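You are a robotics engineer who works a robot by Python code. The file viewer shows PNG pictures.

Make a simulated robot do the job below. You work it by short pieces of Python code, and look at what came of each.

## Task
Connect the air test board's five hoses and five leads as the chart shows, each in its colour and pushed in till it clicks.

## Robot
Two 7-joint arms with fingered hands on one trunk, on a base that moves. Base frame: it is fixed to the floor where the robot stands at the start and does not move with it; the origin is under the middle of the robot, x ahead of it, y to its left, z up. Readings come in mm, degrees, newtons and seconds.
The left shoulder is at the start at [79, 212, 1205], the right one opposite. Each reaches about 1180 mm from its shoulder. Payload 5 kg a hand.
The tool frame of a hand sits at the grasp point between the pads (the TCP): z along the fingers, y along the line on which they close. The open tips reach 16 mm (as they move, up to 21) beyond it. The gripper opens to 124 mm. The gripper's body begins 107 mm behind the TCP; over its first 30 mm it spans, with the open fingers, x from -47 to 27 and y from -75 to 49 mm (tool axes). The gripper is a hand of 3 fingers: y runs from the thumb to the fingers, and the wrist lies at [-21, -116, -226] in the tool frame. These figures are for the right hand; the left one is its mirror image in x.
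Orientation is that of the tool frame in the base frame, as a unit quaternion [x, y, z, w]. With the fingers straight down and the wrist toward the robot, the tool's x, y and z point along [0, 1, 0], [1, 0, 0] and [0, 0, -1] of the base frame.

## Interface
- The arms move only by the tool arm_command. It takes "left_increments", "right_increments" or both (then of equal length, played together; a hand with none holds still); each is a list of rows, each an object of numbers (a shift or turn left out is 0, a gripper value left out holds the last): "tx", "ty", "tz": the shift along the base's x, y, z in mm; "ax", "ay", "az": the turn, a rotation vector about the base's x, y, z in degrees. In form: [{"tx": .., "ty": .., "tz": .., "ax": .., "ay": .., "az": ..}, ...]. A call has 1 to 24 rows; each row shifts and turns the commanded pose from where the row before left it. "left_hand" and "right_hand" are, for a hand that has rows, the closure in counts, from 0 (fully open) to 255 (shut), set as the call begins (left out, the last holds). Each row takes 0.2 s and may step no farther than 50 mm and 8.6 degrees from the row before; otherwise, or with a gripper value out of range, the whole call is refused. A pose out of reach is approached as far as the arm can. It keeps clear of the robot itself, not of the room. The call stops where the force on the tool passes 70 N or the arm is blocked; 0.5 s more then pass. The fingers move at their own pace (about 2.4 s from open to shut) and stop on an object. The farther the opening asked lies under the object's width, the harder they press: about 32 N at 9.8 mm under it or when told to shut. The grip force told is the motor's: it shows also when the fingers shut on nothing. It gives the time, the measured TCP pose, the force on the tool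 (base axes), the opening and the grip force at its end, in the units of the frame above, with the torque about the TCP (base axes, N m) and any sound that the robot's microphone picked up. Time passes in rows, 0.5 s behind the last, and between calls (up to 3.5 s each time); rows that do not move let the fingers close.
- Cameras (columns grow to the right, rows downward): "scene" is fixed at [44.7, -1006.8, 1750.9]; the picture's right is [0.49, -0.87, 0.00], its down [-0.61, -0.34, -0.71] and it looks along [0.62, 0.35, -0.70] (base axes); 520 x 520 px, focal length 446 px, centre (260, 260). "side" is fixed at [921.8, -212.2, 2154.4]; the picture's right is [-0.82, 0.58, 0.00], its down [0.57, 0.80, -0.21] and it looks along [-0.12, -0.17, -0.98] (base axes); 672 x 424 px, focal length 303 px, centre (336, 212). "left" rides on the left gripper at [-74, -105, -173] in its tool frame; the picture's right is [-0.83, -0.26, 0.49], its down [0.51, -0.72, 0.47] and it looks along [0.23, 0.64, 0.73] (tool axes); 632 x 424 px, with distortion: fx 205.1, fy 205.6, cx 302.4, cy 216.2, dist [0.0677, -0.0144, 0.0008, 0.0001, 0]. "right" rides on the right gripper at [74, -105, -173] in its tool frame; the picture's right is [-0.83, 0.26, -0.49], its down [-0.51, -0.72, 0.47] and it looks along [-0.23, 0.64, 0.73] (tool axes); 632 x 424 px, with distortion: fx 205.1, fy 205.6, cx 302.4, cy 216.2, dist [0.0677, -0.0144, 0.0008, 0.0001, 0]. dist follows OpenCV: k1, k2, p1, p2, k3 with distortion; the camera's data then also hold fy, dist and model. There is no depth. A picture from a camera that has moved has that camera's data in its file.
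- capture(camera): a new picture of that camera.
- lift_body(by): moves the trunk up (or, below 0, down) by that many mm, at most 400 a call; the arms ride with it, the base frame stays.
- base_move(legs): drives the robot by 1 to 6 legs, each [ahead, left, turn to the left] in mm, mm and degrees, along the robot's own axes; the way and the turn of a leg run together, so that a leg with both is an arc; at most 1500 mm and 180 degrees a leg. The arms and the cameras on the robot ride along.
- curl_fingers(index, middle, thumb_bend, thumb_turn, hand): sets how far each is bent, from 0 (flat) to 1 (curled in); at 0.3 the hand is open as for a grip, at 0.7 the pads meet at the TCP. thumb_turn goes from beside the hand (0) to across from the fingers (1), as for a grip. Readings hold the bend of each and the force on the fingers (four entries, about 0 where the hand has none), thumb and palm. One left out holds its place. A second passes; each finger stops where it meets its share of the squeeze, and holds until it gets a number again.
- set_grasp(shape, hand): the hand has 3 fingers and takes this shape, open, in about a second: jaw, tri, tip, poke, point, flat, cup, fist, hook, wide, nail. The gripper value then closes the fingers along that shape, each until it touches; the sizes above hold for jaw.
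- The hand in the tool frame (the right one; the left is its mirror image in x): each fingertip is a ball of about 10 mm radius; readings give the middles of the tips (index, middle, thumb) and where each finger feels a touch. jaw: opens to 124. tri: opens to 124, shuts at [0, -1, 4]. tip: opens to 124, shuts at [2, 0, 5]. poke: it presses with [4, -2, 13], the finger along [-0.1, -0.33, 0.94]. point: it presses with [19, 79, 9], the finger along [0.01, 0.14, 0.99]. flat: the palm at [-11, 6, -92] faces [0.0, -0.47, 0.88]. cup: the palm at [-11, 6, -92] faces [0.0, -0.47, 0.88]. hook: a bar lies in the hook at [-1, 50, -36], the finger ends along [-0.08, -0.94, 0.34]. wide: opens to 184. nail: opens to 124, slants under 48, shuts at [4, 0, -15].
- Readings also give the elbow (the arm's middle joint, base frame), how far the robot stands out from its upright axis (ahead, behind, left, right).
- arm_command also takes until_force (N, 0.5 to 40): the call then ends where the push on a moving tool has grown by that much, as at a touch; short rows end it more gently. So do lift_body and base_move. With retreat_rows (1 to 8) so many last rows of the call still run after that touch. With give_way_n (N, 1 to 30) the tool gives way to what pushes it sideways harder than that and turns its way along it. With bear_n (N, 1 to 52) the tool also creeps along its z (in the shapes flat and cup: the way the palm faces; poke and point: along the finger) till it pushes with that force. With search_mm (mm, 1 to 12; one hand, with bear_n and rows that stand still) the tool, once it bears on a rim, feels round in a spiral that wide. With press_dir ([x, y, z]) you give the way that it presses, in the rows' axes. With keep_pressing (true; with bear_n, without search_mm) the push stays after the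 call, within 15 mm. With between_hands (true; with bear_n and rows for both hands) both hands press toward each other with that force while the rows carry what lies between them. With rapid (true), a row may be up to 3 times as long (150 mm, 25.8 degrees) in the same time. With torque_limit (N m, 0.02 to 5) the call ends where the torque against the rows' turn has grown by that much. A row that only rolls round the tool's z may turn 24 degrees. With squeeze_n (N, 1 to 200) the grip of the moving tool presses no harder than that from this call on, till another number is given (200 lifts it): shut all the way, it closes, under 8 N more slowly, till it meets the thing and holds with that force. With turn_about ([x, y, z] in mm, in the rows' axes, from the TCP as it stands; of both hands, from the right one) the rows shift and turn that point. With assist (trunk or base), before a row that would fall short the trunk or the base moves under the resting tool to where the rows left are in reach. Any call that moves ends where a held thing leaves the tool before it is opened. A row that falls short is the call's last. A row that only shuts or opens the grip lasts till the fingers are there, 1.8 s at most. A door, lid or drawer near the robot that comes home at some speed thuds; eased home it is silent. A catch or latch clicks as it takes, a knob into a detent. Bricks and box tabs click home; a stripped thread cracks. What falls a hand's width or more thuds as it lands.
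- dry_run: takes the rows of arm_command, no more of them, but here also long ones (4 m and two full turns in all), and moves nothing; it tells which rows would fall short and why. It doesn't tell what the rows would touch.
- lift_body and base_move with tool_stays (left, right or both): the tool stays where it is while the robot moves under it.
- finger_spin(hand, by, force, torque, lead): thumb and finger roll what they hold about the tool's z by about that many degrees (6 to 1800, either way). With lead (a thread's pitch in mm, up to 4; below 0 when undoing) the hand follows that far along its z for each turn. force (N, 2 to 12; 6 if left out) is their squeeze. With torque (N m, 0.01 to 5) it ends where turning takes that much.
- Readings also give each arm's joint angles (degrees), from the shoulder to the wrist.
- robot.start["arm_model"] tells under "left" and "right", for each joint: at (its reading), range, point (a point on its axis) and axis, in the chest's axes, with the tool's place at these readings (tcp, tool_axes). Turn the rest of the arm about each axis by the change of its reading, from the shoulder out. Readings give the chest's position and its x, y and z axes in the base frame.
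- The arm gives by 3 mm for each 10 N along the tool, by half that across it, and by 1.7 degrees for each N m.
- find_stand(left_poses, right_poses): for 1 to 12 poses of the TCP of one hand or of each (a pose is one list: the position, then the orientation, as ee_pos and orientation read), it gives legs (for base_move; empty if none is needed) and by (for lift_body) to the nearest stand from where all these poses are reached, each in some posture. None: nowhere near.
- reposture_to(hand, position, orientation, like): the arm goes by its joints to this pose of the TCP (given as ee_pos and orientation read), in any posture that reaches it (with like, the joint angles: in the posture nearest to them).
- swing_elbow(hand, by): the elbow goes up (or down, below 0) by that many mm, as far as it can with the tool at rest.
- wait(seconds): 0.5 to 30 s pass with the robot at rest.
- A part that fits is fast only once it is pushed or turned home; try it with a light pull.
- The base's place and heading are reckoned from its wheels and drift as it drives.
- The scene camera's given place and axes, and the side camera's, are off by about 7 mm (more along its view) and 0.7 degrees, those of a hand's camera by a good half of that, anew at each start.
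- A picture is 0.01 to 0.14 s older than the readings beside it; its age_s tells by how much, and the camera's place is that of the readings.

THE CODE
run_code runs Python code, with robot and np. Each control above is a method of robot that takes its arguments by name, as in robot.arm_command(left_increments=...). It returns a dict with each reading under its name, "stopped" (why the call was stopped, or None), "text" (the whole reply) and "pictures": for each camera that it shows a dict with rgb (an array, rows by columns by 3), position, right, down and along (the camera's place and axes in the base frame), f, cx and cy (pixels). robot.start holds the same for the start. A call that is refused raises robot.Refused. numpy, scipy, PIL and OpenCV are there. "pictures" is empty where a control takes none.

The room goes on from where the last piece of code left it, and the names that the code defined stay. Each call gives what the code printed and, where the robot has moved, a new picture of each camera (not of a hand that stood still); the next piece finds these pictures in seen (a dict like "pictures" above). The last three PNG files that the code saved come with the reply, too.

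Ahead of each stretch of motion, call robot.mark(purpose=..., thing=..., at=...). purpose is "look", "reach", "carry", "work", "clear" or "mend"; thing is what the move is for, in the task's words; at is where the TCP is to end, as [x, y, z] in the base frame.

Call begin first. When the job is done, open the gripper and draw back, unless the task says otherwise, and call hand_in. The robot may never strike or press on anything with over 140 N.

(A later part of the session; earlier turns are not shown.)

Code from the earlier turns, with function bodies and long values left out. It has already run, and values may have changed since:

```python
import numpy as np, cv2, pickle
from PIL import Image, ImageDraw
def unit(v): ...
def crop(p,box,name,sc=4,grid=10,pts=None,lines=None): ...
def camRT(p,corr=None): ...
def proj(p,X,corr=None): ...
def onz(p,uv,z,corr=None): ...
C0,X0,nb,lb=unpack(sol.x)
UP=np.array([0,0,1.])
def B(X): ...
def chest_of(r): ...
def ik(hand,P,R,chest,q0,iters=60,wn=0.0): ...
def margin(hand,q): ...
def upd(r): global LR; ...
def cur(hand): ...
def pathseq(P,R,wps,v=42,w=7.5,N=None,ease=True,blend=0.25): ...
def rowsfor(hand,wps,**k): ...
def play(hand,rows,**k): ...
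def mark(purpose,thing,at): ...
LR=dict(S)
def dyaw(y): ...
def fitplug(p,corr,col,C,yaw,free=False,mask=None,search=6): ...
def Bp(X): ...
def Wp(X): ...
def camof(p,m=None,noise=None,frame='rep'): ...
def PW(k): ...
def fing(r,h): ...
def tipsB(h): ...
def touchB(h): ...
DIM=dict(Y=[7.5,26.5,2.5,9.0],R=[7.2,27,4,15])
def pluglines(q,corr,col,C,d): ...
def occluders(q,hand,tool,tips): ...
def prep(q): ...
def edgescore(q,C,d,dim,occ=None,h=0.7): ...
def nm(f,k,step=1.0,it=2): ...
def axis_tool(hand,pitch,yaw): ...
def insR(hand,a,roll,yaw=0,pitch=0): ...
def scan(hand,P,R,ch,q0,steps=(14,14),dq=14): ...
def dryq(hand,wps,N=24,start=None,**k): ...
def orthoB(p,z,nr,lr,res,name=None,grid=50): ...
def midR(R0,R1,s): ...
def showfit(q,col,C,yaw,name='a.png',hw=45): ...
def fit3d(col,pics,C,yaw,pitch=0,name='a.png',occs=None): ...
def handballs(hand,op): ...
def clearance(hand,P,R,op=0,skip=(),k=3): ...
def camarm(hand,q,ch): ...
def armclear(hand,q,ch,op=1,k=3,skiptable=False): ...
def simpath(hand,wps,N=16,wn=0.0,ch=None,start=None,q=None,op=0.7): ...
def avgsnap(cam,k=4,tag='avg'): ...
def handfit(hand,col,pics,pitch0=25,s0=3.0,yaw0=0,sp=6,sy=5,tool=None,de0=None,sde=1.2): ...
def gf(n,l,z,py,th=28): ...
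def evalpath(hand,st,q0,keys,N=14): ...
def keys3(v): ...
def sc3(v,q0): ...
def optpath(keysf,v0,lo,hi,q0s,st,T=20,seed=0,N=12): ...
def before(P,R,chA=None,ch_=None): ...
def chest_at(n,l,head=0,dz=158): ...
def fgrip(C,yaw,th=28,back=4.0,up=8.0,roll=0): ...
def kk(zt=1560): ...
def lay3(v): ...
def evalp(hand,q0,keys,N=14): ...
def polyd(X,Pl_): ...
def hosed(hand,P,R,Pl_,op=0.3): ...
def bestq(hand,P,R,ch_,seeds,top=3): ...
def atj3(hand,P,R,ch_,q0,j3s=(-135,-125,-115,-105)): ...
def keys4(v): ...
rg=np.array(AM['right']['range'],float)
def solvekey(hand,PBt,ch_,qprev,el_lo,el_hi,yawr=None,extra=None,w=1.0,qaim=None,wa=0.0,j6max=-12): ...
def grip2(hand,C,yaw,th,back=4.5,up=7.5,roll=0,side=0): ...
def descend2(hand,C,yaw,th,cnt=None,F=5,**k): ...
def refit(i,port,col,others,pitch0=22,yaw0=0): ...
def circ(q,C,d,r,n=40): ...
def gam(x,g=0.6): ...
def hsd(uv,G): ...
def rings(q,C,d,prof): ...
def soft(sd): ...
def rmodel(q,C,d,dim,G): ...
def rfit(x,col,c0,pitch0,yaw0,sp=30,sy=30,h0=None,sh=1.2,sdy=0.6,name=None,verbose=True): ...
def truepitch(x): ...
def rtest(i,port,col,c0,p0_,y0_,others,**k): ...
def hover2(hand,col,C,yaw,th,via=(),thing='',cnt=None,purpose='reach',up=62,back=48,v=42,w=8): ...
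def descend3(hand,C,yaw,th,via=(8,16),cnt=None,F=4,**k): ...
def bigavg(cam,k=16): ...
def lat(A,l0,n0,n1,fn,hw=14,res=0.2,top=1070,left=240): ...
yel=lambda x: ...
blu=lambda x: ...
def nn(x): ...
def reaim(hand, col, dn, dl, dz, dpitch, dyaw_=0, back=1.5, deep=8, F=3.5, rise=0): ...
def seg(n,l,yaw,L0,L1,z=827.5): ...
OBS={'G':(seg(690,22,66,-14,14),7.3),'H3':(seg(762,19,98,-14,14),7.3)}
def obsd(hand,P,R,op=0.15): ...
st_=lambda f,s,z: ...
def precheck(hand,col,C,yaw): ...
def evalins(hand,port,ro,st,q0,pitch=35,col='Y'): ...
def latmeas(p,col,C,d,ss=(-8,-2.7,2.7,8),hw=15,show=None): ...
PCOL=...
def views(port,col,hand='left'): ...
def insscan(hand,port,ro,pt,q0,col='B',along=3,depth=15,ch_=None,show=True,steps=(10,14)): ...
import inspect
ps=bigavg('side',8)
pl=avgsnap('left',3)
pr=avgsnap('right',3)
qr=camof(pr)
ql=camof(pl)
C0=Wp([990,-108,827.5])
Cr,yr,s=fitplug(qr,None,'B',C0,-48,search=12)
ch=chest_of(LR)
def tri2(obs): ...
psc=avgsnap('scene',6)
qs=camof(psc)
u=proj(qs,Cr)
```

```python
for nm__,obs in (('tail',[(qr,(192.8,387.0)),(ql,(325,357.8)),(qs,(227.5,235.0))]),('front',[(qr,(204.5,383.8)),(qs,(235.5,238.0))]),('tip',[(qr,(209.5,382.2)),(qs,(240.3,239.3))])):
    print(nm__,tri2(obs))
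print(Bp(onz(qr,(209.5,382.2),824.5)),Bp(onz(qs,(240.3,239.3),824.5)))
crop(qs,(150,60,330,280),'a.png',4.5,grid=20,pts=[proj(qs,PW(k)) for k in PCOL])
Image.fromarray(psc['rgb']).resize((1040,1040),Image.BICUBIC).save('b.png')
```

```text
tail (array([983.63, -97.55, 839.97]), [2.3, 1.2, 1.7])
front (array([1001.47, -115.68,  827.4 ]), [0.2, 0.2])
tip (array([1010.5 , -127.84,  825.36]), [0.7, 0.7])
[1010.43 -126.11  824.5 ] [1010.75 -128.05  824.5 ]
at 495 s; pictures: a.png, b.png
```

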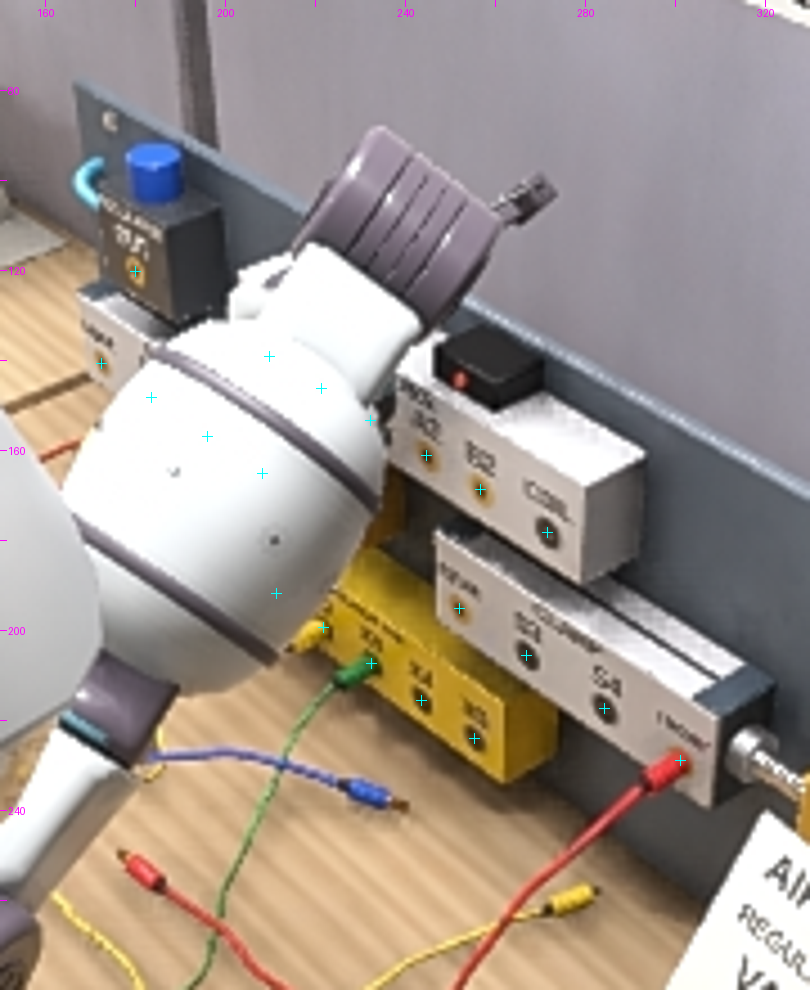

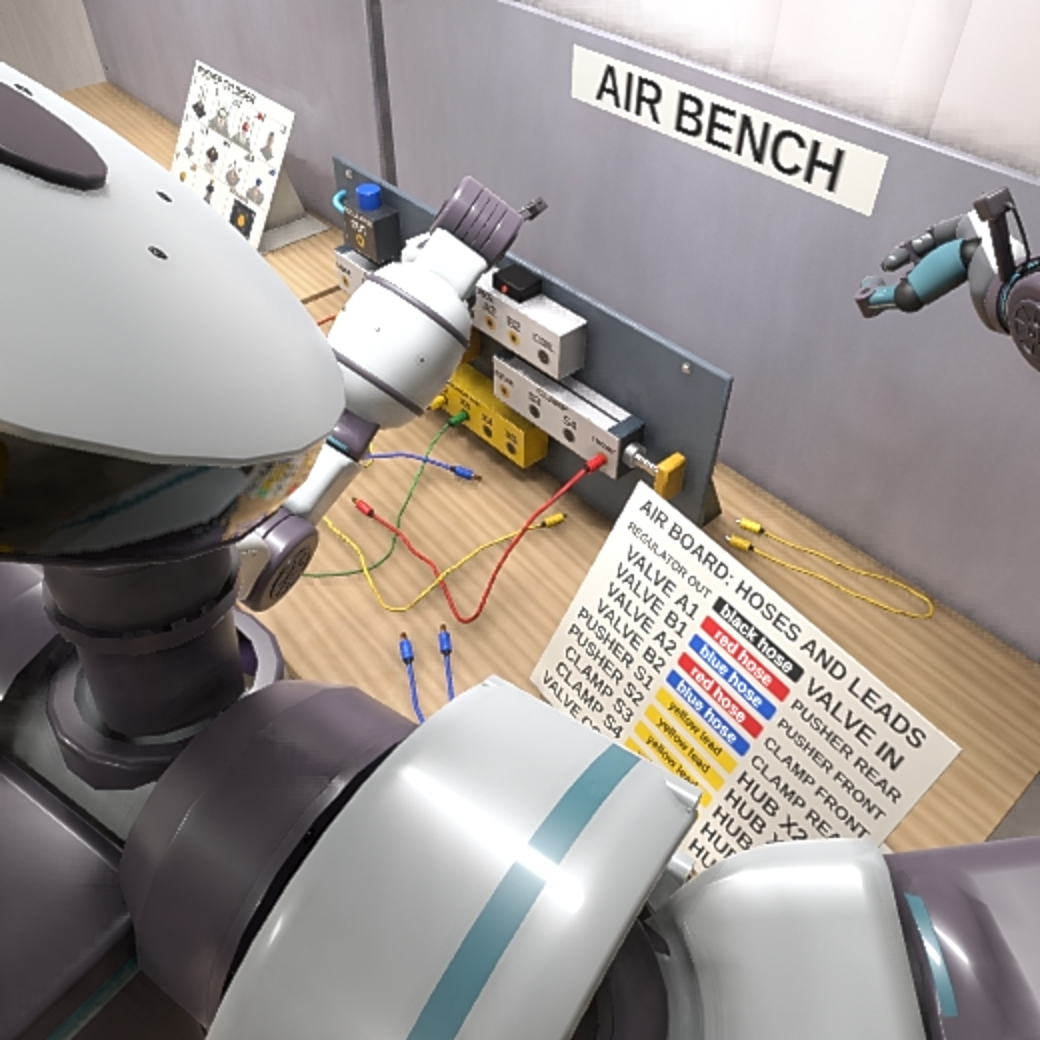

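```python
for op in (0,0.15,0.3):
    n_,X,rad=handballs('left',op); print(op,[(a_,np.round(x).tolist(),r_) for a_,x,r_ in zip(n_,X,rad) if a_ in('index','thumb','middle')])
print(LR['left_fingertips'],LR['right_fingertips'],LR['right_opening'] if 'right_opening' in LR else [k for k in LR])
tail=Wp([983.6,-97.6,840]); tip=Wp([1010.5,-127.8,824.6]); dB1=unit(tip-tail); CB1=tail+13.5*dB1
def grip3(hand,C,d,pt,roll,back=4.0,h=6.3):
    # grip a plug with axis d; pt = pitch of the plug in the hand; roll>0 raises the thumb side
    sx=1 if hand=='right' else -1; dB=B(d); yaw=np.degrees(np.arctan2(dB[1],dB[0])); el=np.degrees(np.arcsin(dB[2]))
    a_=axis_tool(hand,pt,0); e_=unit(np.array([-sx*a_[2],0,sx*a_[0]])); R_=insR(hand,a_,roll,yaw=yaw,pitch=-el)
    return C-R_@(np.array([sx*4.3,-2.2,-14.8])+a_*back+e_*h),R_
OBS={'X3':(np.array([[1050,-45,881],[1020,-45,881.]]),7.3),'Gc':(np.array([[1020,-45,881],[990,-50,868],[955,-65,838.]]),2.0)}
for pt in (-10,-5,0,5):
  for ro in (0,-10,-20):
    Pg,Rg=grip3('left',CB1,dB1,pt,ro); print(pt,ro,obsd('left',Pg,Rg,0.15),clearance('left',Pg,Rg,0.15,k=3),np.round(B(Rg[:,2]),2))
```

```text
.6)), ('index', [-7.0, 25.0, -17.0], np.float64(9.9)), ('index', [-7.0, 29.0, -18.0], np.float64(10.2)), ('index', [-7.0, 33.0, -20.0], np.float64(10.5)), ('index', [-7.0, 33.0, -20.0], np.float64(10.5)), ('index', [-7.0, 37.0, -25.0], np.float64(10.700000000000001)), ('index', [-7.0, 41.0, -30.0], np.float64(10.9)), ('index', [-8.0, 45.0, -35.0], np.float64(11.100000000000001)), ('index', [-8.0, 49.0, -40.0], np.float64(11.3)), ('index', [-8.0, 52.0, -45.0], np.float64(11.5)), ('index', [-8.0, 52.0, -45.0], np.float64(11.5)), ('index', [-10.0, 50.0, -56.0], np.float64(11.8)), ('index', [-12.0, 47.0, -67.0], np.float64(12.1)), ('index', [-13.0, 44.0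, -78.0], np.float64(12.399999999999999)), ('index', [-15.0, 42.0, -89.0], np.float64(12.7)), ('index', [-17.0, 39.0, -100.0], np.float64(13.0)), ('middle', [13.0, -4.0, -66.0], np.float64(9.0)), ('middle', [13.0, -4.0, -62.0], np.float64(9.3)), ('middle', [13.0, -4.0, -58.0], np.float64(9.6)), ('middle', [14.0, -4.0, -53.0], np.float64(9.9)), ('middle', [14.0, -4.0, -49.0], np.float64(10.2)), ('middle', [14.0, -4.0, -45.0], np.float64(10.5)), ('middle', [14.0, -4.0, -45.0], np.float64(10.5)), ('middle', [14.0, 2.0, -44.0], np.float64(10.700000000000001)), ('middle', [15.0, 7.0, -44.0], np.float64(10.9)), ('middle', [15.0, 13.0, -43.0], np.float64(11.100000000000001)), ('middle', [16.0, 18.0, -43.0], np.float64(11.3)), ('middle', [16.0, 23.0, -42.0], np.float64(11.5)), ('middle', [16.0, 23.0, -42.0], np.float64(11.5)), ('middle', [16.0, 26.0, -54.0], np.float64(11.8)), ('middle', [16.0, 30.0, -65.0], np.float64(12.1)), ('middle', [16.0, 33.0, -77.0], np.float64(12.399999999999999)), ('middle', [16.0, 36.0, -88.0], np.float64(12.7)), ('middle', [16.0, 39.0, -100.0], np.float64(13.0)), ('thumb', [-3.0, -18.0, -16.0], np.float64(10.5)), ('thumb', [-3.0, -23.0, -18.0], np.float64(11.200000000000001)), ('thumb', [-3.0, -28.0, -20.0], np.float64(11.9)), ('thumb', [-3.0, -33.0, -22.0], np.float64(12.600000000000001)), ('thumb', [-3.0, -38.0, -24.0], np.float64(13.3)), ('thumb', [-3.0, -43.0, -26.0], np.float64(14.0)), ('thumb', [-3.0, -43.0, -26.0], np.float64(14.0)), ('thumb', [-2.0, -45.0, -34.0], np.float64(14.200000000000001)), ('thumb', [-2.0, -46.0, -42.0], np.float64(14.4)), ('thumb', [-1.0, -48.0, -49.0], np.float64(14.600000000000001)), ('thumb', [-1.0, -49.0, -57.0], np.float64(14.799999999999999)), ('thumb', [-0.0, -51.0, -65.0], np.float64(15.0)), ('thumb', [-0.0, -51.0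, -65.0], np.float64(15.0)), ('thumb', [-0.0, -51.0, -71.0], np.float64(16.8)), ('thumb', [-0.0, -51.0, -77.0], np.float64(18.6)), ('thumb', [-0.0, -52.0, -83.0], np.float64(20.4)), ('thumb', [-0.0, -52.0, -89.0], np.float64(22.200000000000003)), ('thumb', [-0.0, -52.0, -95.0], np.float64(24.0))]
0.3 [('index', [-6.0, 15.0, -14.0], np.float64(9.0)), ('index', [-6.0, 19.0, -15.0], np.float64(9.3)), ('index', [-6.0, 23.0, -16.0], np.float64(9.6)), ('index', [-7.0, 27.0, -17.0], np.float64(9.9)), ('index', [-7.0, 31.0, -18.0], np.float64(10.2)), ('index', [-7.0, 35.0, -20.0], np.float64(10.5)), ('index', [-7.0, 35.0, -20.0], np.float64(10.5)), ('index', [-7.0, 38.0, -25.0], np.float64(10.700000000000001)), ('index', [-7.0, 42.0, -30.0], np.float64(10.9)), ('index', [-8.0, 46.0, -35.0], np.float64(11.100000000000001)), ('index', [-8.0, 50.0, -40.0], np.float64(11.3)), ('index', [-8.0, 54.0, -45.0], np.float64(11.5)), ('index', [-8.0, 54.0, -45.0], np.float64(11.5)), ('index', [-10.0, 51.0, -56.0], np.float64(11.8)), ('index', [-12.0, 48.0, -67.0], np.float64(12.1)), ('index', [-13.0, 45.0, -78.0], np.float64(12.399999999999999)), ('index', [-15.0, 42.0, -89.0], np.float64(12.7)), ('index', [-17.0, 39.0, -100.0], np.float64(13.0)), ('middle', [13.0, -4.0, -65.0], np.float64(9.0)), ('middle', [13.0, -4.0, -60.0], np.float64(9.3)), ('middle', [13.0, -3.0, -56.0], np.float64(9.6)), ('middle', [14.0, -3.0, -52.0], np.float64(9.9)), ('middle', [14.0, -3.0, -48.0], np.float64(10.2)), ('middle', [14.0, -2.0, -44.0], np.float64(10.5)), ('middle', [14.0, -2.0, -44.0], np.float64(10.5)), ('middle', [14.0, 3.0, -43.0], np.float64(10.700000000000001)), ('middle', [15.0, 8.0, -43.0], np.float64(10.9)), ('middle', [15.0, 14.0, -43.0], np.float64(11.100000000000001)), ('middle', [16.0, 19.0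, -42.0], np.float64(11.3)), ('middle', [16.0, 25.0, -42.0], np.float64(11.5)), ('middle', [16.0, 25.0, -42.0], np.float64(11.5)), ('middle', [16.0, 28.0, -54.0], np.float64(11.8)), ('middle', [16.0, 30.0, -65.0], np.float64(12.1)), ('middle', [16.0, 33.0, -77.0], np.float64(12.399999999999999)), ('middle', [16.0, 36.0, -88.0], np.float64(12.7)), ('middle', [16.0, 39.0, -100.0], np.float64(13.0)), ('thumb', [-3.0, -19.0, -16.0], np.float64(10.5)), ('thumb', [-3.0, -24.0, -18.0], np.float64(11.200000000000001)), ('thumb', [-3.0, -29.0, -20.0], np.float64(11.9)), ('thumb', [-3.0, -34.0, -22.0], np.float64(12.600000000000001)), ('thumb', [-3.0, -39.0, -24.0], np.float64(13.3)), ('thumb', [-3.0, -44.0, -26.0], np.float64(14.0)), ('thumb', [-3.0, -44.0, -26.0], np.float64(14.0)), ('thumb', [-2.0, -46.0, -34.0], np.float64(14.200000000000001)), ('thumb', [-2.0, -47.0, -42.0], np.float64(14.4)), ('thumb', [-1.0, -49.0, -49.0], np.float64(14.600000000000001)), ('thumb', [-1.0, -50.0, -57.0], np.float64(14.799999999999999)), ('thumb', [-0.0, -52.0, -65.0], np.float64(15.0)), ('thumb', [-0.0, -52.0, -65.0], np.float64(15.0)), ('thumb', [-0.0, -52.0, -71.0], np.float64(16.8)), ('thumb', [-0.0, -52.0, -77.0], np.float64(18.6)), ('thumb', [-0.0, -52.0, -83.0], np.float64(20.4)), ('thumb', [-0.0, -52.0, -89.0], np.float64(22.200000000000003)), ('thumb', [-0.0, -52.0, -95.0], np.float64(24.0))]
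[[-7.6, 5.2, -15.4], [12.7, -2.9, -69.3], [-1.4, -8.2, -17.7]] [[4.1, 24.3, -15.6], [-12.3, -4.1, -56.9], [3.4, -25.1, -16.0]] 28.1
-10 0 ([('X3', np.float64(13.4), 'knuckle'), ('Gc', np.float64(15.7), 'knuckle')], 11.5) [(-20.9, 'hub', 'palm'), (0.6, 'clamp', 'palm'), (11.5, 'table', 'index')] [-0.34  0.38 -0.86]
-10 -10 ([('X3', np.float64(18.4), 'knuckle'), ('Gc', np.float64(20.6), 'knuckle')], 11.0) [(-10.6, 'hub', 'index'), (6.5, 'clamp', 'palm'), (11.0, 'table', 'thumb')] [-0.21  0.49 -0.84]
-10 -20 ([('X3', np.float64(25.1), 'knuckle'), ('Gc', np.float64(26.8), 'knuckle')], 4.7) [(1.2, 'hub', 'index'), (4.7, 'table', 'thumb'), (15.4, 'clamp', 'palm')] [-0.08  0.59 -0.8 ]
-5 0 ([('X3', np.float64(12.3), 'knuckle'), ('Gc', np.float64(13.6), 'knuckle')], 11.6) [(-16.0, 'hub', 'palm'), (1.5, 'clamp', 'palm'), (11.6, 'table', 'index')] [-0.29  0.33 -0.9 ]
-5 -10 ([('X3', np.float64(16.9), 'knuckle'), ('Gc', np.float64(18.3), 'knuckle')], 10.9) [(-6.3, 'hub', 'index'), (7.4, 'clamp', 'palm'), (10.9, 'table', 'thumb')] [-0.16  0.44 -0.89]
-5 -20 ([('X3', np.float64(23.4), 'knuckle'), ('Gc', np.float64(24.3), 'knuckle')], 5.1) [(3.4, 'hub', 'index'), (5.1, 'table', 'thumb'), (17.4, 'clamp', 'palm')] [-0.02  0.54 -0.84]
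0 0 ([('X3', np.float64(11.5), 'knuckle'), ('Gc', np.float64(11.6), 'knuckle')], 11.7) [(-12.8, 'hub', 'index'), (3.9, 'clamp', 'palm'), (11.7, 'table', 'index')] [-0.24  0.27 -0.93]
0 -10 ([('X3', np.float64(15.6), 'knuckle'), ('Gc', np.float64(16.0), 'knuckle')], 10.9) [(-1.9, 'hub', 'index'), (9.5, 'clamp', 'palm'), (10.9, 'table', 'thumb')] [-0.1   0.38 -0.92]
0 -20 ([('X3', np.float64(21.7), 'knuckle'), ('Gc', np.float64(21.9), 'knuckle')], 5.3) [(5.1, 'hub', 'index'), (5.3, 'table', 'thumb'), (20.3, 'clamp', 'palm')] [ 0.03  0.48 -0.88]
5 0 ([('X3', np.float64(11.0), 'knuckle'), ('Gc', np.float64(9.8), 'knuckle')], 11.8) [(-8.4, 'hub', 'index'), (7.5, 'clamp', 'palm'), (11.8, 'table', 'index')] [-0.18  0.2  -0.96]
5 -10 ([('X3', np.float64(14.4), 'knuckle'), ('Gc', np.float64(13.8), 'knuckle')], 10.8) [(2.1, 'hub', 'index'), (10.8, 'table', 'thumb'), (12.6, 'clamp', 'palm')] [-0.05  0.31 -0.95]
5 -20 ([('X3', np.float64(20.1), 'knuckle'), ('Gc', np.float64(19.4), 'knuckle')], 5.6) [(5.6, 'table', 'thumb'), (6.7, 'hub', 'index'), (23.8, 'clamp', 'palm')] [ 0.09  0.41 -0.91]
at 495 s; pictures: none, as the robot has not moved
```

```python
for pt in (10,16,22):
  for ro in (-8,-14):
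    Pg,Rg=grip3('left',CB1,dB1,pt,ro); o,tb=obsd('left',Pg,Rg,0.2); print(pt,ro,[(k,float(v),n_) for k,v,n_ in o],tb,clearance('left',Pg,Rg,0.2,k=3),np.round(B(Rg[:,2]),2))
Pg,Rg=grip3('left',CB1,dB1,16,-12)
q,e=ik('left',Pg,Rg,ch,np.array([106,47,-110,77,78,-85,111.]),80,0.0)
for k,x,el in scan('left',Pg,Rg,ch,q,(8,10),14)[::2]: print(np.round(el),np.round(x),round(margin('left',x)),camarm('left',x,ch),armclear('left',x,ch,0.2,1,True))
for ro in (0,8,15):
    b=insscan('left','B1',ro,0,[106,47,-110,77,78,-85,111],along=4)
```

```text
10 -8 [('X3', 12.8, 'knuckle'), ('Gc', 10.8, 'knuckle')] 11.2 [(2.6, 'hub', 'index'), (11.2, 'table', 'thumb'), (15.4, 'clamp', 'palm')] [-0.02  0.23 -0.97]
10 -14 [('X3', 15.4, 'knuckle'), ('Gc', 13.6, 'knuckle')] 9.5 [(5.0, 'hub', 'index'), (9.5, 'table', 'thumb'), (20.7, 'clamp', 'palm')] [ 0.06  0.29 -0.95]
16 -8 [('X3', 12.4, 'knuckle'), ('Gc', 8.6, 'knuckle')] 11.1 [(4.6, 'hub', 'index'), (11.1, 'table', 'thumb'), (15.6, 'X3', 'index')] [ 0.05  0.15 -0.99]
16 -14 [('X3', 14.4, 'knuckle'), ('Gc', 11.0, 'knuckle')] 9.4 [(7.0, 'hub', 'index'), (9.4, 'table', 'thumb'), (20.1, 'X3', 'index')] [ 0.12  0.21 -0.97]
22 -8 [('X3', 12.4, 'knuckle'), ('Gc', 6.7, 'knuckle')] 11.0 [(6.6, 'hub', 'index'), (11.0, 'table', 'thumb'), (13.2, 'X3', 'index')] [ 0.11  0.07 -0.99]
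22 -14 [('X3', 13.8, 'knuckle'), ('Gc', 8.7, 'knuckle')] 9.3 [(9.0, 'hub', 'index'), (9.3, 'table', 'thumb'), (17.7, 'X3', 'index')] [ 0.19  0.13 -0.97]
[ 428. -125. 1039.] [ 31.  40. -34.  93.   3. -66.  57.] 49 (-78, 74) [(6, 'hub', 'index')]
[ 446.  -72. 1107.] [ 42.  48. -54.  93.   8. -65.  70.] 50 (-92, 56) [(6, 'hub', 'index')]
[ 473.  -43. 1170.] [ 56.  52. -74.  93.  12. -63.  82.] 51 (-100, 39) [(6, 'hub', 'index')]
[ 506.  -30. 1229.] [ 70.  53. -95.  93.  16. -61.  92.] 51 (-104, 26) [(6, 'hub', 'index')]
[ 544.  -31. 1287.] [  85.   51. -116.   93.   19.  -58.  103.] 31 (-105, 23) [(6, 'hub', 'index')]
[ 593.  -51. 1347.] [  97.   45. -136.   93.   22.  -54.  116.] 11 (-101, 36) [(6, 'hub', 'index')]
[ 651.  -95. 1404.] [ 106.   35. -154.   93.   24.  -49.  131.] -7 (-92, 56) [(6, 'hub', 'index')]
[ 711. -166. 1443.] [ 111.   23. -170.   93.   24.  -43.  149.] -23 (-75, 77) [(6, 'hub', 'index')]
[ 760. -251. 1455.] [ 112.   10. -183.   93.   21.  -38.  169.] -36 (-55, 93) [(6, 'hub', 'index')]
B1 roll 0 [(2.4, 'valves', 'thumb'), (7.9, 'sol', 'thumb'), (45.6, 'plate', 'thumb')]
     [(1067, 2), (1093, -1), (1138, -2), (1195, 1), (1259, 6), (1324, 13), (1391, 21), (1458, 21), (1523, 2), (1576, -15), (1603, -30), (1605, -42)]
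     best [ 108.   44. -116.   82.   67.  -90.  119.] [ 604.  -60. 1425.]
B1 roll 8 [(2.4, 'valves', 'thumb'), (7.1, 'sol', 'index'), (45.8, 'plate', 'palm')]
     [(1080, 0), (1101, -3), (1141, -2), (1195, 2), (1257, 8), (1321, 15), (1386, 23), (1452, 24), (1515, 5), (1569, -13), (1600, -28), (1607, -40)]
     best [ 107.   46. -113.   79.   73.  -87.  114.] [ 593.  -52. 1419.]
B1 roll 15 [(1.8, 'valves', 'index'), (5.9, 'sol', 'index'), (44.8, 'plate', 'palm')]
     [(1091, -2), (1108, -4), (1144, -2), (1196, 3), (1256, 9), (1318, 17), (1381, 25), (1444, 27), (1506, 7), (1559, -11), (1593, -26), (1603, -38)]
     best [ 106.   47. -110.   77.   78.  -85.  110.] [ 585.  -47. 1413.]
at 495 s; pictures: none, as the robot has not moved
```

```python
Pg,Rg=grip3('left',CB1,dB1,16,-14,back=5.5)
P,R=cur('left'); dh=dyaw(-48.3)
Ph=Pg+UP*55-dh*14-nb*12
wps=[(P-nb*55-UP*5,R),(Wp([945,-75,985]),midR(R,Rg,0.6)),(Ph,Rg)]
print(dryq('left',wps+[(Pg,Rg)])); o=simpath('left',wps,N=14,op=0.2)
for x in o: print(x)
print(Bp(Ph),Bp(Pg))
for p_,r_ in pathseq(P,R,wps,N=10,ease=False): print(np.round(Bp(p_)),clearance('left',p_,r_,0.2,k=2))
```

```text
every row is in reach
  worst ((32, 'hub', 'index'), array([968., -88., 884.]), array([ 24.,  34., -17., 101.,   0., -70.,  43.]), np.float64(0.0), array([ 402., -165.,  998.]))
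  end ((32, 'hub', 'index'), array([968., -88., 884.]), array([ 24.,  34., -17., 101.,   0., -70.,  43.]), np.float64(0.0), array([ 402., -165.,  998.])) max err 0.0
((35, 'valves', 'thumb'), array([ 999.,  -51., 1073.]), array([  44.,   19.,   -7.,   96.,  -19., -110.,   73.]), np.float64(0.0), array([ 577., -228., 1030.]))
((62, 'valves', 'thumb'), array([ 974.,  -52., 1066.]), array([  40.,   21.,   -7.,  100.,  -17., -110.,   71.]), np.float64(0.0), array([ 552., -222., 1017.]))
((70, 'valves', 'index'), array([ 966.,  -55., 1054.]), array([  38.,   22.,   -7.,  102.,  -16., -107.,   69.]), np.float64(0.0), array([ 532., -217., 1009.]))
((71, 'valves', 'index'), array([ 962.,  -59., 1042.]), array([  36.,   23.,   -8.,  103.,  -14., -105.,   66.]), np.float64(0.0), array([ 516., -212., 1004.]))
((71, 'valves', 'index'), array([ 959.,  -62., 1031.]), array([  34.,   24.,   -8.,  105.,  -12., -102.,   64.]), np.float64(0.0), array([ 500., -207.,  999.]))
((70, 'valves', 'index'), array([ 955.,  -65., 1020.]), array([  32.,   26.,   -9.,  106.,  -11., -100.,   62.]), np.float64(0.0), array([ 484., -202.,  996.]))
((69, 'valves', 'index'), array([ 952.,  -68., 1008.]), array([ 31.,  27.,  -9., 107.,  -9., -97.,  60.]), np.float64(0.0), array([ 469., -196.,  994.]))
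((68, 'valves', 'index'), array([949., -72., 997.]), array([ 29.,  28., -10., 107.,  -7., -94.,  57.]), np.float64(0.0), array([ 453., -191.,  993.]))
((67, 'valves', 'index'), array([947., -75., 983.]), array([ 27.,  30., -10., 108.,  -6., -90.,  55.]), np.float64(0.0), array([ 439., -185.,  992.]))
((64, 'valves', 'index'), array([950., -77., 965.]), array([ 26.,  31., -11., 107.,  -4., -87.,  53.]), np.float64(0.0), array([ 428., -181.,  992.]))
((59, 'valves', 'index'), array([954., -80., 945.]), array([ 25.,  32., -13., 106.,  -3., -82.,  51.]), np.float64(0.0), array([ 419., -177.,  993.]))
((58, 'valves', 'index'), array([959., -83., 925.]), array([ 24.,  32., -14., 104.,  -2., -78.,  48.]), np.float64(0.0), array([ 412., -173.,  994.]))
((46, 'hub', 'index'), array([964., -85., 905.]), array([ 24.,  33., -16., 102.,  -1., -74.,  46.]), np.float64(0.0), array([ 406., -169.,  996.]))
((32, 'hub', 'index'), array([968., -88., 884.]), array([ 24.,  34., -17., 101.,   0., -70.,  43.]), np.float64(0.0), array([ 402., -165.,  998.]))
[968.5  -87.6  884.41] [989.81 -98.05 829.41]
[ 989.  -51. 1071.] [(46.0, 'valves', 'thumb'), (60.2, 'sol', 'thumb')]
[ 966.  -55. 1056.] [(70.0, 'valves', 'index'), (81.4, 'sol', 'index')]
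[ 962.  -59. 1040.] [(70.9, 'valves', 'index'), (77.5, 'sol', 'cam')]
[ 957.  -64. 1024.] [(69.9, 'valves', 'index'), (79.0, 'sol', 'cam')]
[ 952.  -68. 1008.] [(68.7, 'valves', 'index'), (81.3, 'sol', 'index')]
[948. -73. 991.] [(68.2, 'valves', 'index'), (84.9, 'sol', 'index')]
[949. -77. 969.] [(64.5, 'valves', 'index'), (85.5, 'clamp', 'index')]
[955. -81. 941.] [(58.5, 'valves', 'index'), (67.5, 'clamp', 'index')]
[962. -84. 913.] [(52.1, 'hub', 'index'), (52.6, 'X3', 'index')]
[968. -88. 884.] [(31.6, 'X3', 'index'), (31.7, 'hub', 'index')]
at 497 s; pictures: scene, side
```

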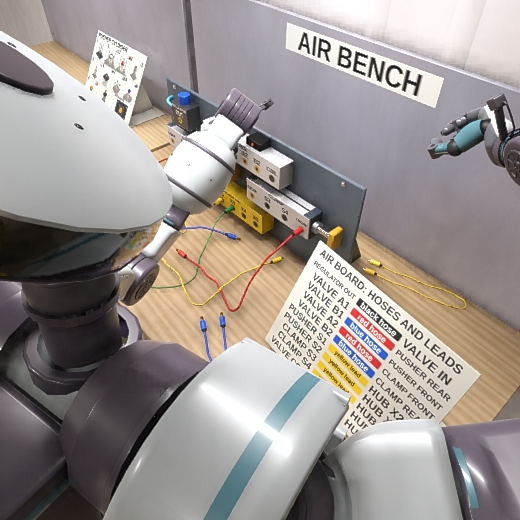

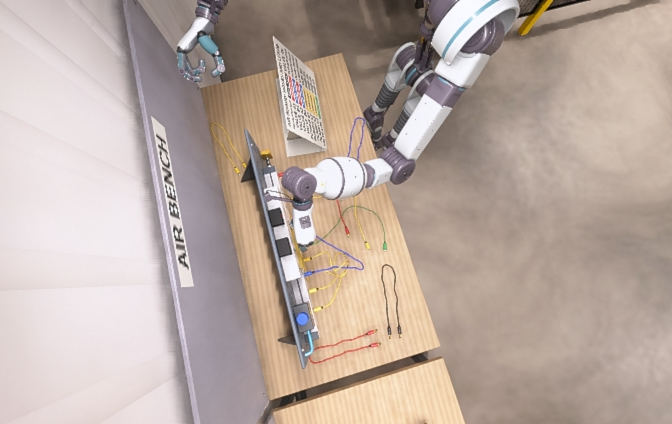

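```python
mark('mend','blue hose plug',Pg)
r=play('left',rowsfor('left',wps,v=30,w=7),left_hand=205,until_force=None) if 0 else play('left',rowsfor('left',wps,v=30,w=7),left_hand=205)
print(LR['left_joint angles'],Bp(np.array(LR['left_elbow'])))
ez=LR['left_elbow'][2]
r=upd(robot.swing_elbow(hand='left',by=float(1255-ez))); print(r['text'][:300]); print(LR['left_joint angles'],Bp(np.array(LR['left_elbow'])),Bp(cur('left')[0]))
pl=avgsnap('left',3,'hover'); ql=camof(pl); u=proj(ql,CB1); crop(ql,(u[0]-45,u[1]-45,u[0]+45,u[1]+45),'a.png',8,lines=pluglines(ql,None,'B',CB1,dB1))
```

```text
stopped: None | t 500.0
  left B [981.42 -91.63 883.4 ] F [ 0.44 -0.05 -0.5 ] open 24.3 grip 0.1 q [23.4, 33.6, -16.9, 100.6, 0.0, -70.3, 42.8] el [ 417. -172.  994.]
   ["left joints allow a turn about the tool's z of: [230.0, -190.0]"]
[23.4, 33.6, -16.9, 100.6, 0.0, -70.3, 42.8] [ 403.81 -167.94  994.3 ]
clock: 503.1
left_ee_pos: [887.5, -431.7, 883.8]
left_orientation: [0.59, 0.798, 0.119, 0.03]
left_force: [-0.3, -0.5, 0.6]
left_moment: [0.01, -0.02, -0.01]
left_opening: 24.3
left_grip_force: 0.0
left_shape: nail
left_bend: [0.72, 0.93, 0.5, 1.0]
left_finger forces: [0.0, 0.0, 0.0, 0.0, 0.0, 0.1]

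[74.7, 58.8, -96.6, 100.6, 16.5, -63.2, 91.9] [ 475.22   -8.77 1262.7 ] [969.17 -88.77 883.8 ]
at 503 s; pictures: scene, left, side, a.png
```

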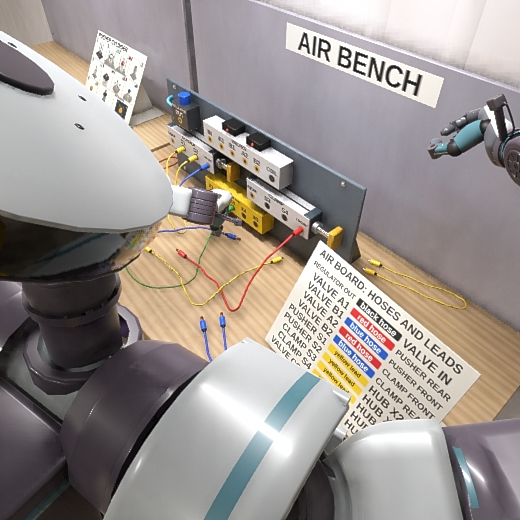

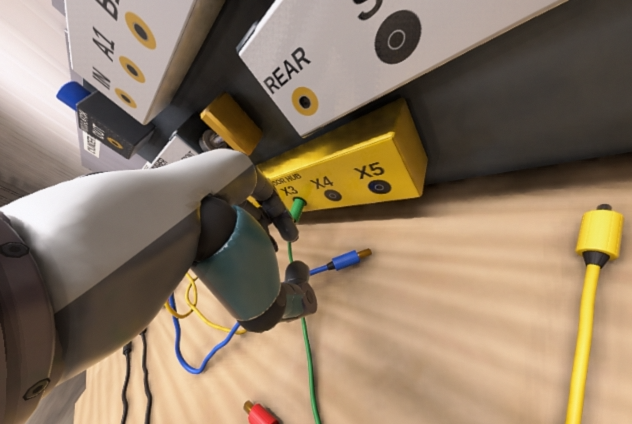

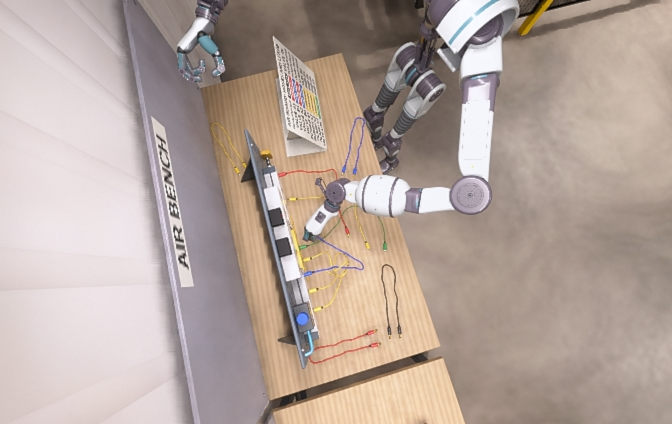

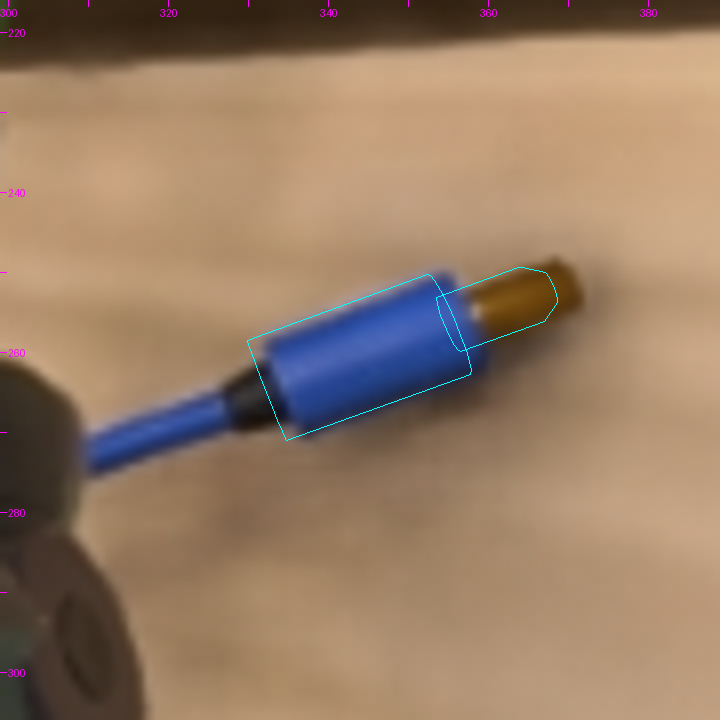

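```python
qq=prep(camof(pl)); oc=occluders(qq,'left',cur('left'),LR['left_fingertips'])
def geo(x):
    yaw=-48.3+2*x[2]; el=-21+2*x[3]; d=dyaw(yaw)*np.cos(np.radians(el))+UP*np.sin(np.radians(el))
    tp=Wp([1010.5+x[0],-127.8+x[1],820+4*np.cos(np.radians(el))]); return tp-28.5*d,d
def f(x):
    C,d=geo(x); return -edgescore(qq,C,d,DIM['B'],oc)+3*(2*x[3]/4)**2
best=None
for s0 in ([2,-2,0,0],[0,-3,0,0],[3,0,0,0],[2,-2,0,2],[2,-2,0,-2]):
    s0=np.array(s0,float); x,v=nm(lambda x:f(x+s0),4,0.8,2); x=x+s0; print(np.round(x,2),round(v),Bp(geo(x)[0]))
    if best is None or v>best[1]: best=(x,v)
CB1,dB1=geo(best[0]); u=proj(ql,CB1); crop(ql,(u[0]-45,u[1]-45,u[0]+45,u[1]+45),'a.png',8,lines=pluglines(ql,None,'B',CB1,dB1))
print(Bp(CB1),B(dB1))
```

```text
[ 0.67 -1.19  0.36 -0.01] 314 [ 993.22 -109.35  833.95]
[ 0.75 -1.17  0.4   0.05] 314 [ 993.27 -109.34  833.91]
[ 0.81 -1.12  1.07 -0.56] 313 [ 993.02 -109.88  834.44]
[ 0.88 -1.69 -1.53  2.29] 313 [ 994.31 -108.14  831.9 ]
[ 0.81 -1.12  1.06 -0.56] 313 [ 993.03 -109.87  834.43]
[ 993.22 -109.35  833.95] [ 0.63 -0.69 -0.36]
at 503 s; pictures: a.png
```

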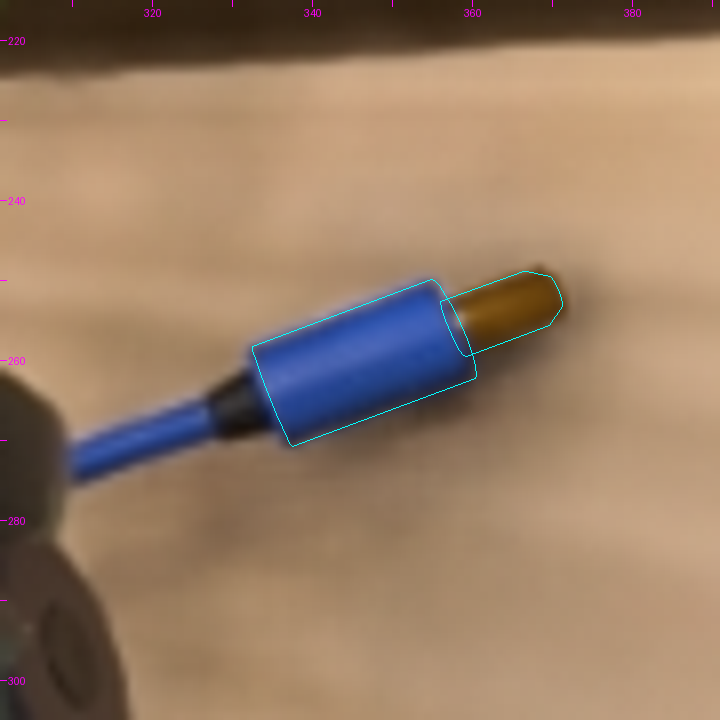

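```python
Pg,Rg=grip3('left',CB1,dB1,15,-13,back=5.0,h=5.3); print(clearance('left',Pg,Rg,0.15,k=3),obsd('left',Pg,Rg,0.15))
mark('reach','blue hose plug',Pg)
r=play('left',rowsfor('left',[(Pg-Rg[:,2]*20-nb*3,Rg),(Pg,Rg)],v=12,w=4,blend=0.2),until_force=4)
print('off',B(cur('left')[0]-Pg),tipsB('left'),r['left_finger forces'])
pl=avgsnap('left',3,'pre'); ql=camof(pl); qq=prep(ql); oc=occluders(qq,'left',cur('left'),LR['left_fingertips'])
x,v=nm(lambda x:f(x+best[0]),4,0.8,2); x=x+best[0]; C2,d2=geo(x); print(np.round(x,2),round(v),Bp(C2),B(d2))
def relplug(hand,C,d):
    P,R=cur(hand); t=np.array(LR[hand+'_fingertips']); mid=(t[0]+t[2])/2; c_=R.T@(C-P)-mid; a_=R.T@d; sx=1 if hand=='right' else -1; e_=unit(np.array([-sx*a_[2],0,sx*a_[0]]))
    print('  along %.1f h %.1f dy %.1f pitch %.1f'%(c_@a_,c_@e_,c_[1],np.degrees(np.arctan2(a_[2],sx*a_[0]))))
relplug('left',C2,d2)
u=proj(ql,C2); crop(ql,(u[0]-45,u[1]-45,u[0]+45,u[1]+45),'a.png',8,lines=pluglines(ql,None,'B',C2,d2))
```

```text
[(6.3, 'hub', 'index'), (8.0, 'table', 'thumb'), (20.8, 'X3', 'index')] ([('X3', np.float64(15.5), 'knuckle'), ('Gc', np.float64(12.1), 'knuckle')], 8.0)
stopped: None | t 506.1
  left B [1004.31 -103.98  826.1 ] F [-0.46  0.36  0.  ] open 24.3 grip 0.0 q [71.7, 52.8, -97.2, 93.0, 15.1, -62.0, 93.8] el [ 525.  -35. 1233.]
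   ["left joints allow a turn about the tool's z of: [60.0, -120.0]"]
off [ 0.07  0.39 -1.03] [[1010.0, -92.9, 843.8], [974.4, -105.6, 881.8], [973.1, -120.0, 838.1]] [0.1, 0.0, 0.1, 0.1, 0.0, 0.0]
[ 1.41 -1.46  1.35 -0.53] 213 [ 993.43 -110.39  834.41] [ 0.65 -0.66 -0.38]
  along 6.3 h 4.1 dy -2.2 pitch 16.5
at 506 s; pictures: scene, left, side, a.png
```

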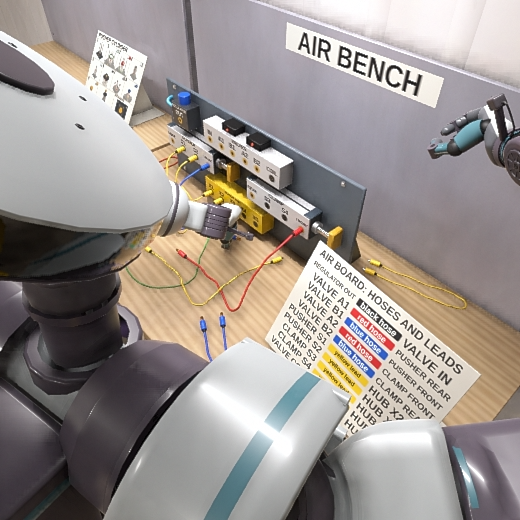

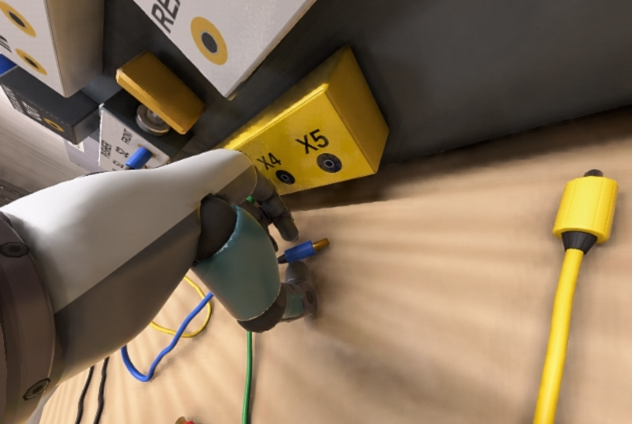

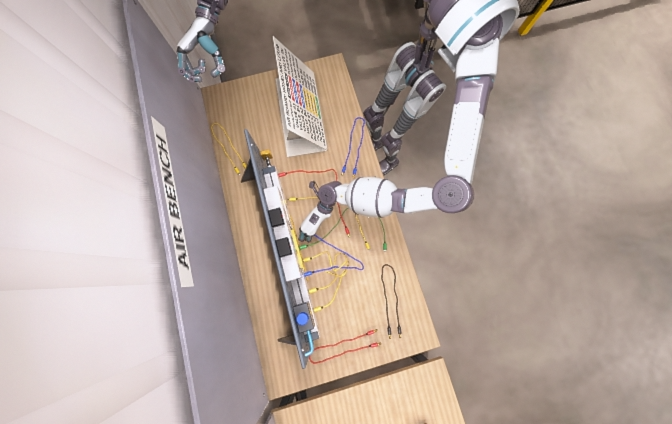

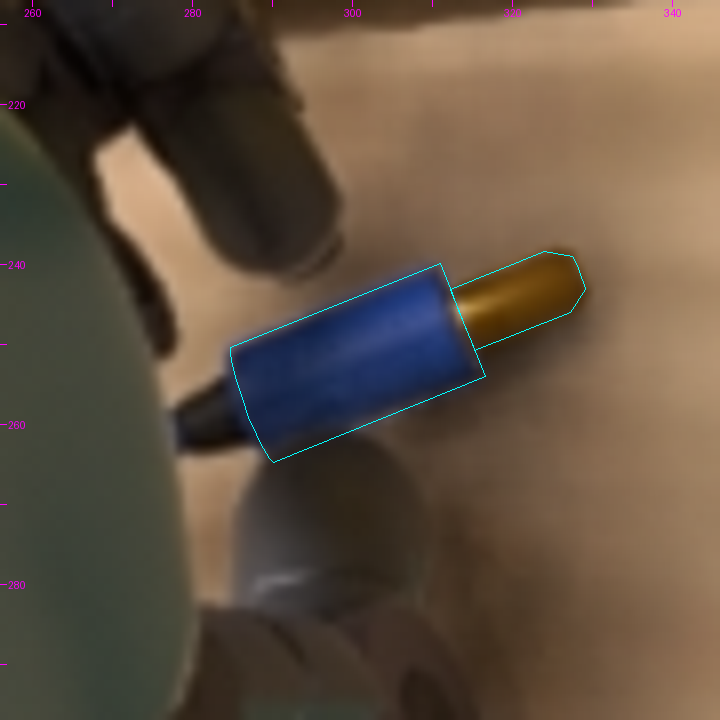

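```python
P,R=cur('left'); v=d2*1.0-R[:,2]*1.0-R[:,1]*1.0
r=play('left',[dict(tx=float(v[0]),ty=float(v[1]),tz=float(v[2])),dict(tz=0),dict(tz=0)],left_hand=255,squeeze_n=8); fing(r,'left'); print(tipsB('left'),touchB('left'),LR['left_touch'],LR['left_fingertips'])
p=avgsnap('left',2,'shut'); c,a=handfit('left','B',[p],pitch0=14,s0=3,sp=5)
```

```text
stopped: None | t 507.1
  left B [1005.   -105.54  826.4 ] F [ 0.46  0.49 -0.1 ] open 6.7 grip 3.1 q [71.7, 52.8, -97.1, 93.2, 15.1, -62.2, 93.8] el [ 524.  -37. 1230.]
   ['left_mean force: [0.07, 0.03, 0.27]', 'left_touch: [[-1.2, 5.1, -6.7], -, [0.6, -8.9, -7.4]]', 'right_mean force: [0.07, 0.13, 0.14]', "left joints allow a turn about the tool's z of: [60.0, -120.0]"]
  tips [[-6.3, 11.9, -13.9], [12.0, -4.7, -57.0], [-2.7, -17.1, -15.5]] ff [2.4, 0.0, 0.0, 0.1, 2.2, 0.0] bend [0.74, 0.93, 0.5, 1.0] mom [-0.01  0.03  0.01]
[[1003.4, -102.2, 841.7], [975.0, -107.1, 882.1], [978.5, -117.0, 837.6]] [[995.7, -100.7, 833.8], None, [983.6, -107.8, 831.8]] [[-1.2, 5.1, -6.7], None, [0.6, -8.9, -7.4]] [[-6.3, 11.9, -13.9], [12.0, -4.7, -57.0], [-2.7, -17.1, -15.5]]
in hand: centre [-6.77 -2.78 -5.97] pitch 16.0 yaw 3.2 along 4.6 dy -0.44 h 7.8 (prior 6.8) score 145
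at 507 s; pictures: scene, left, side, fit.png
```

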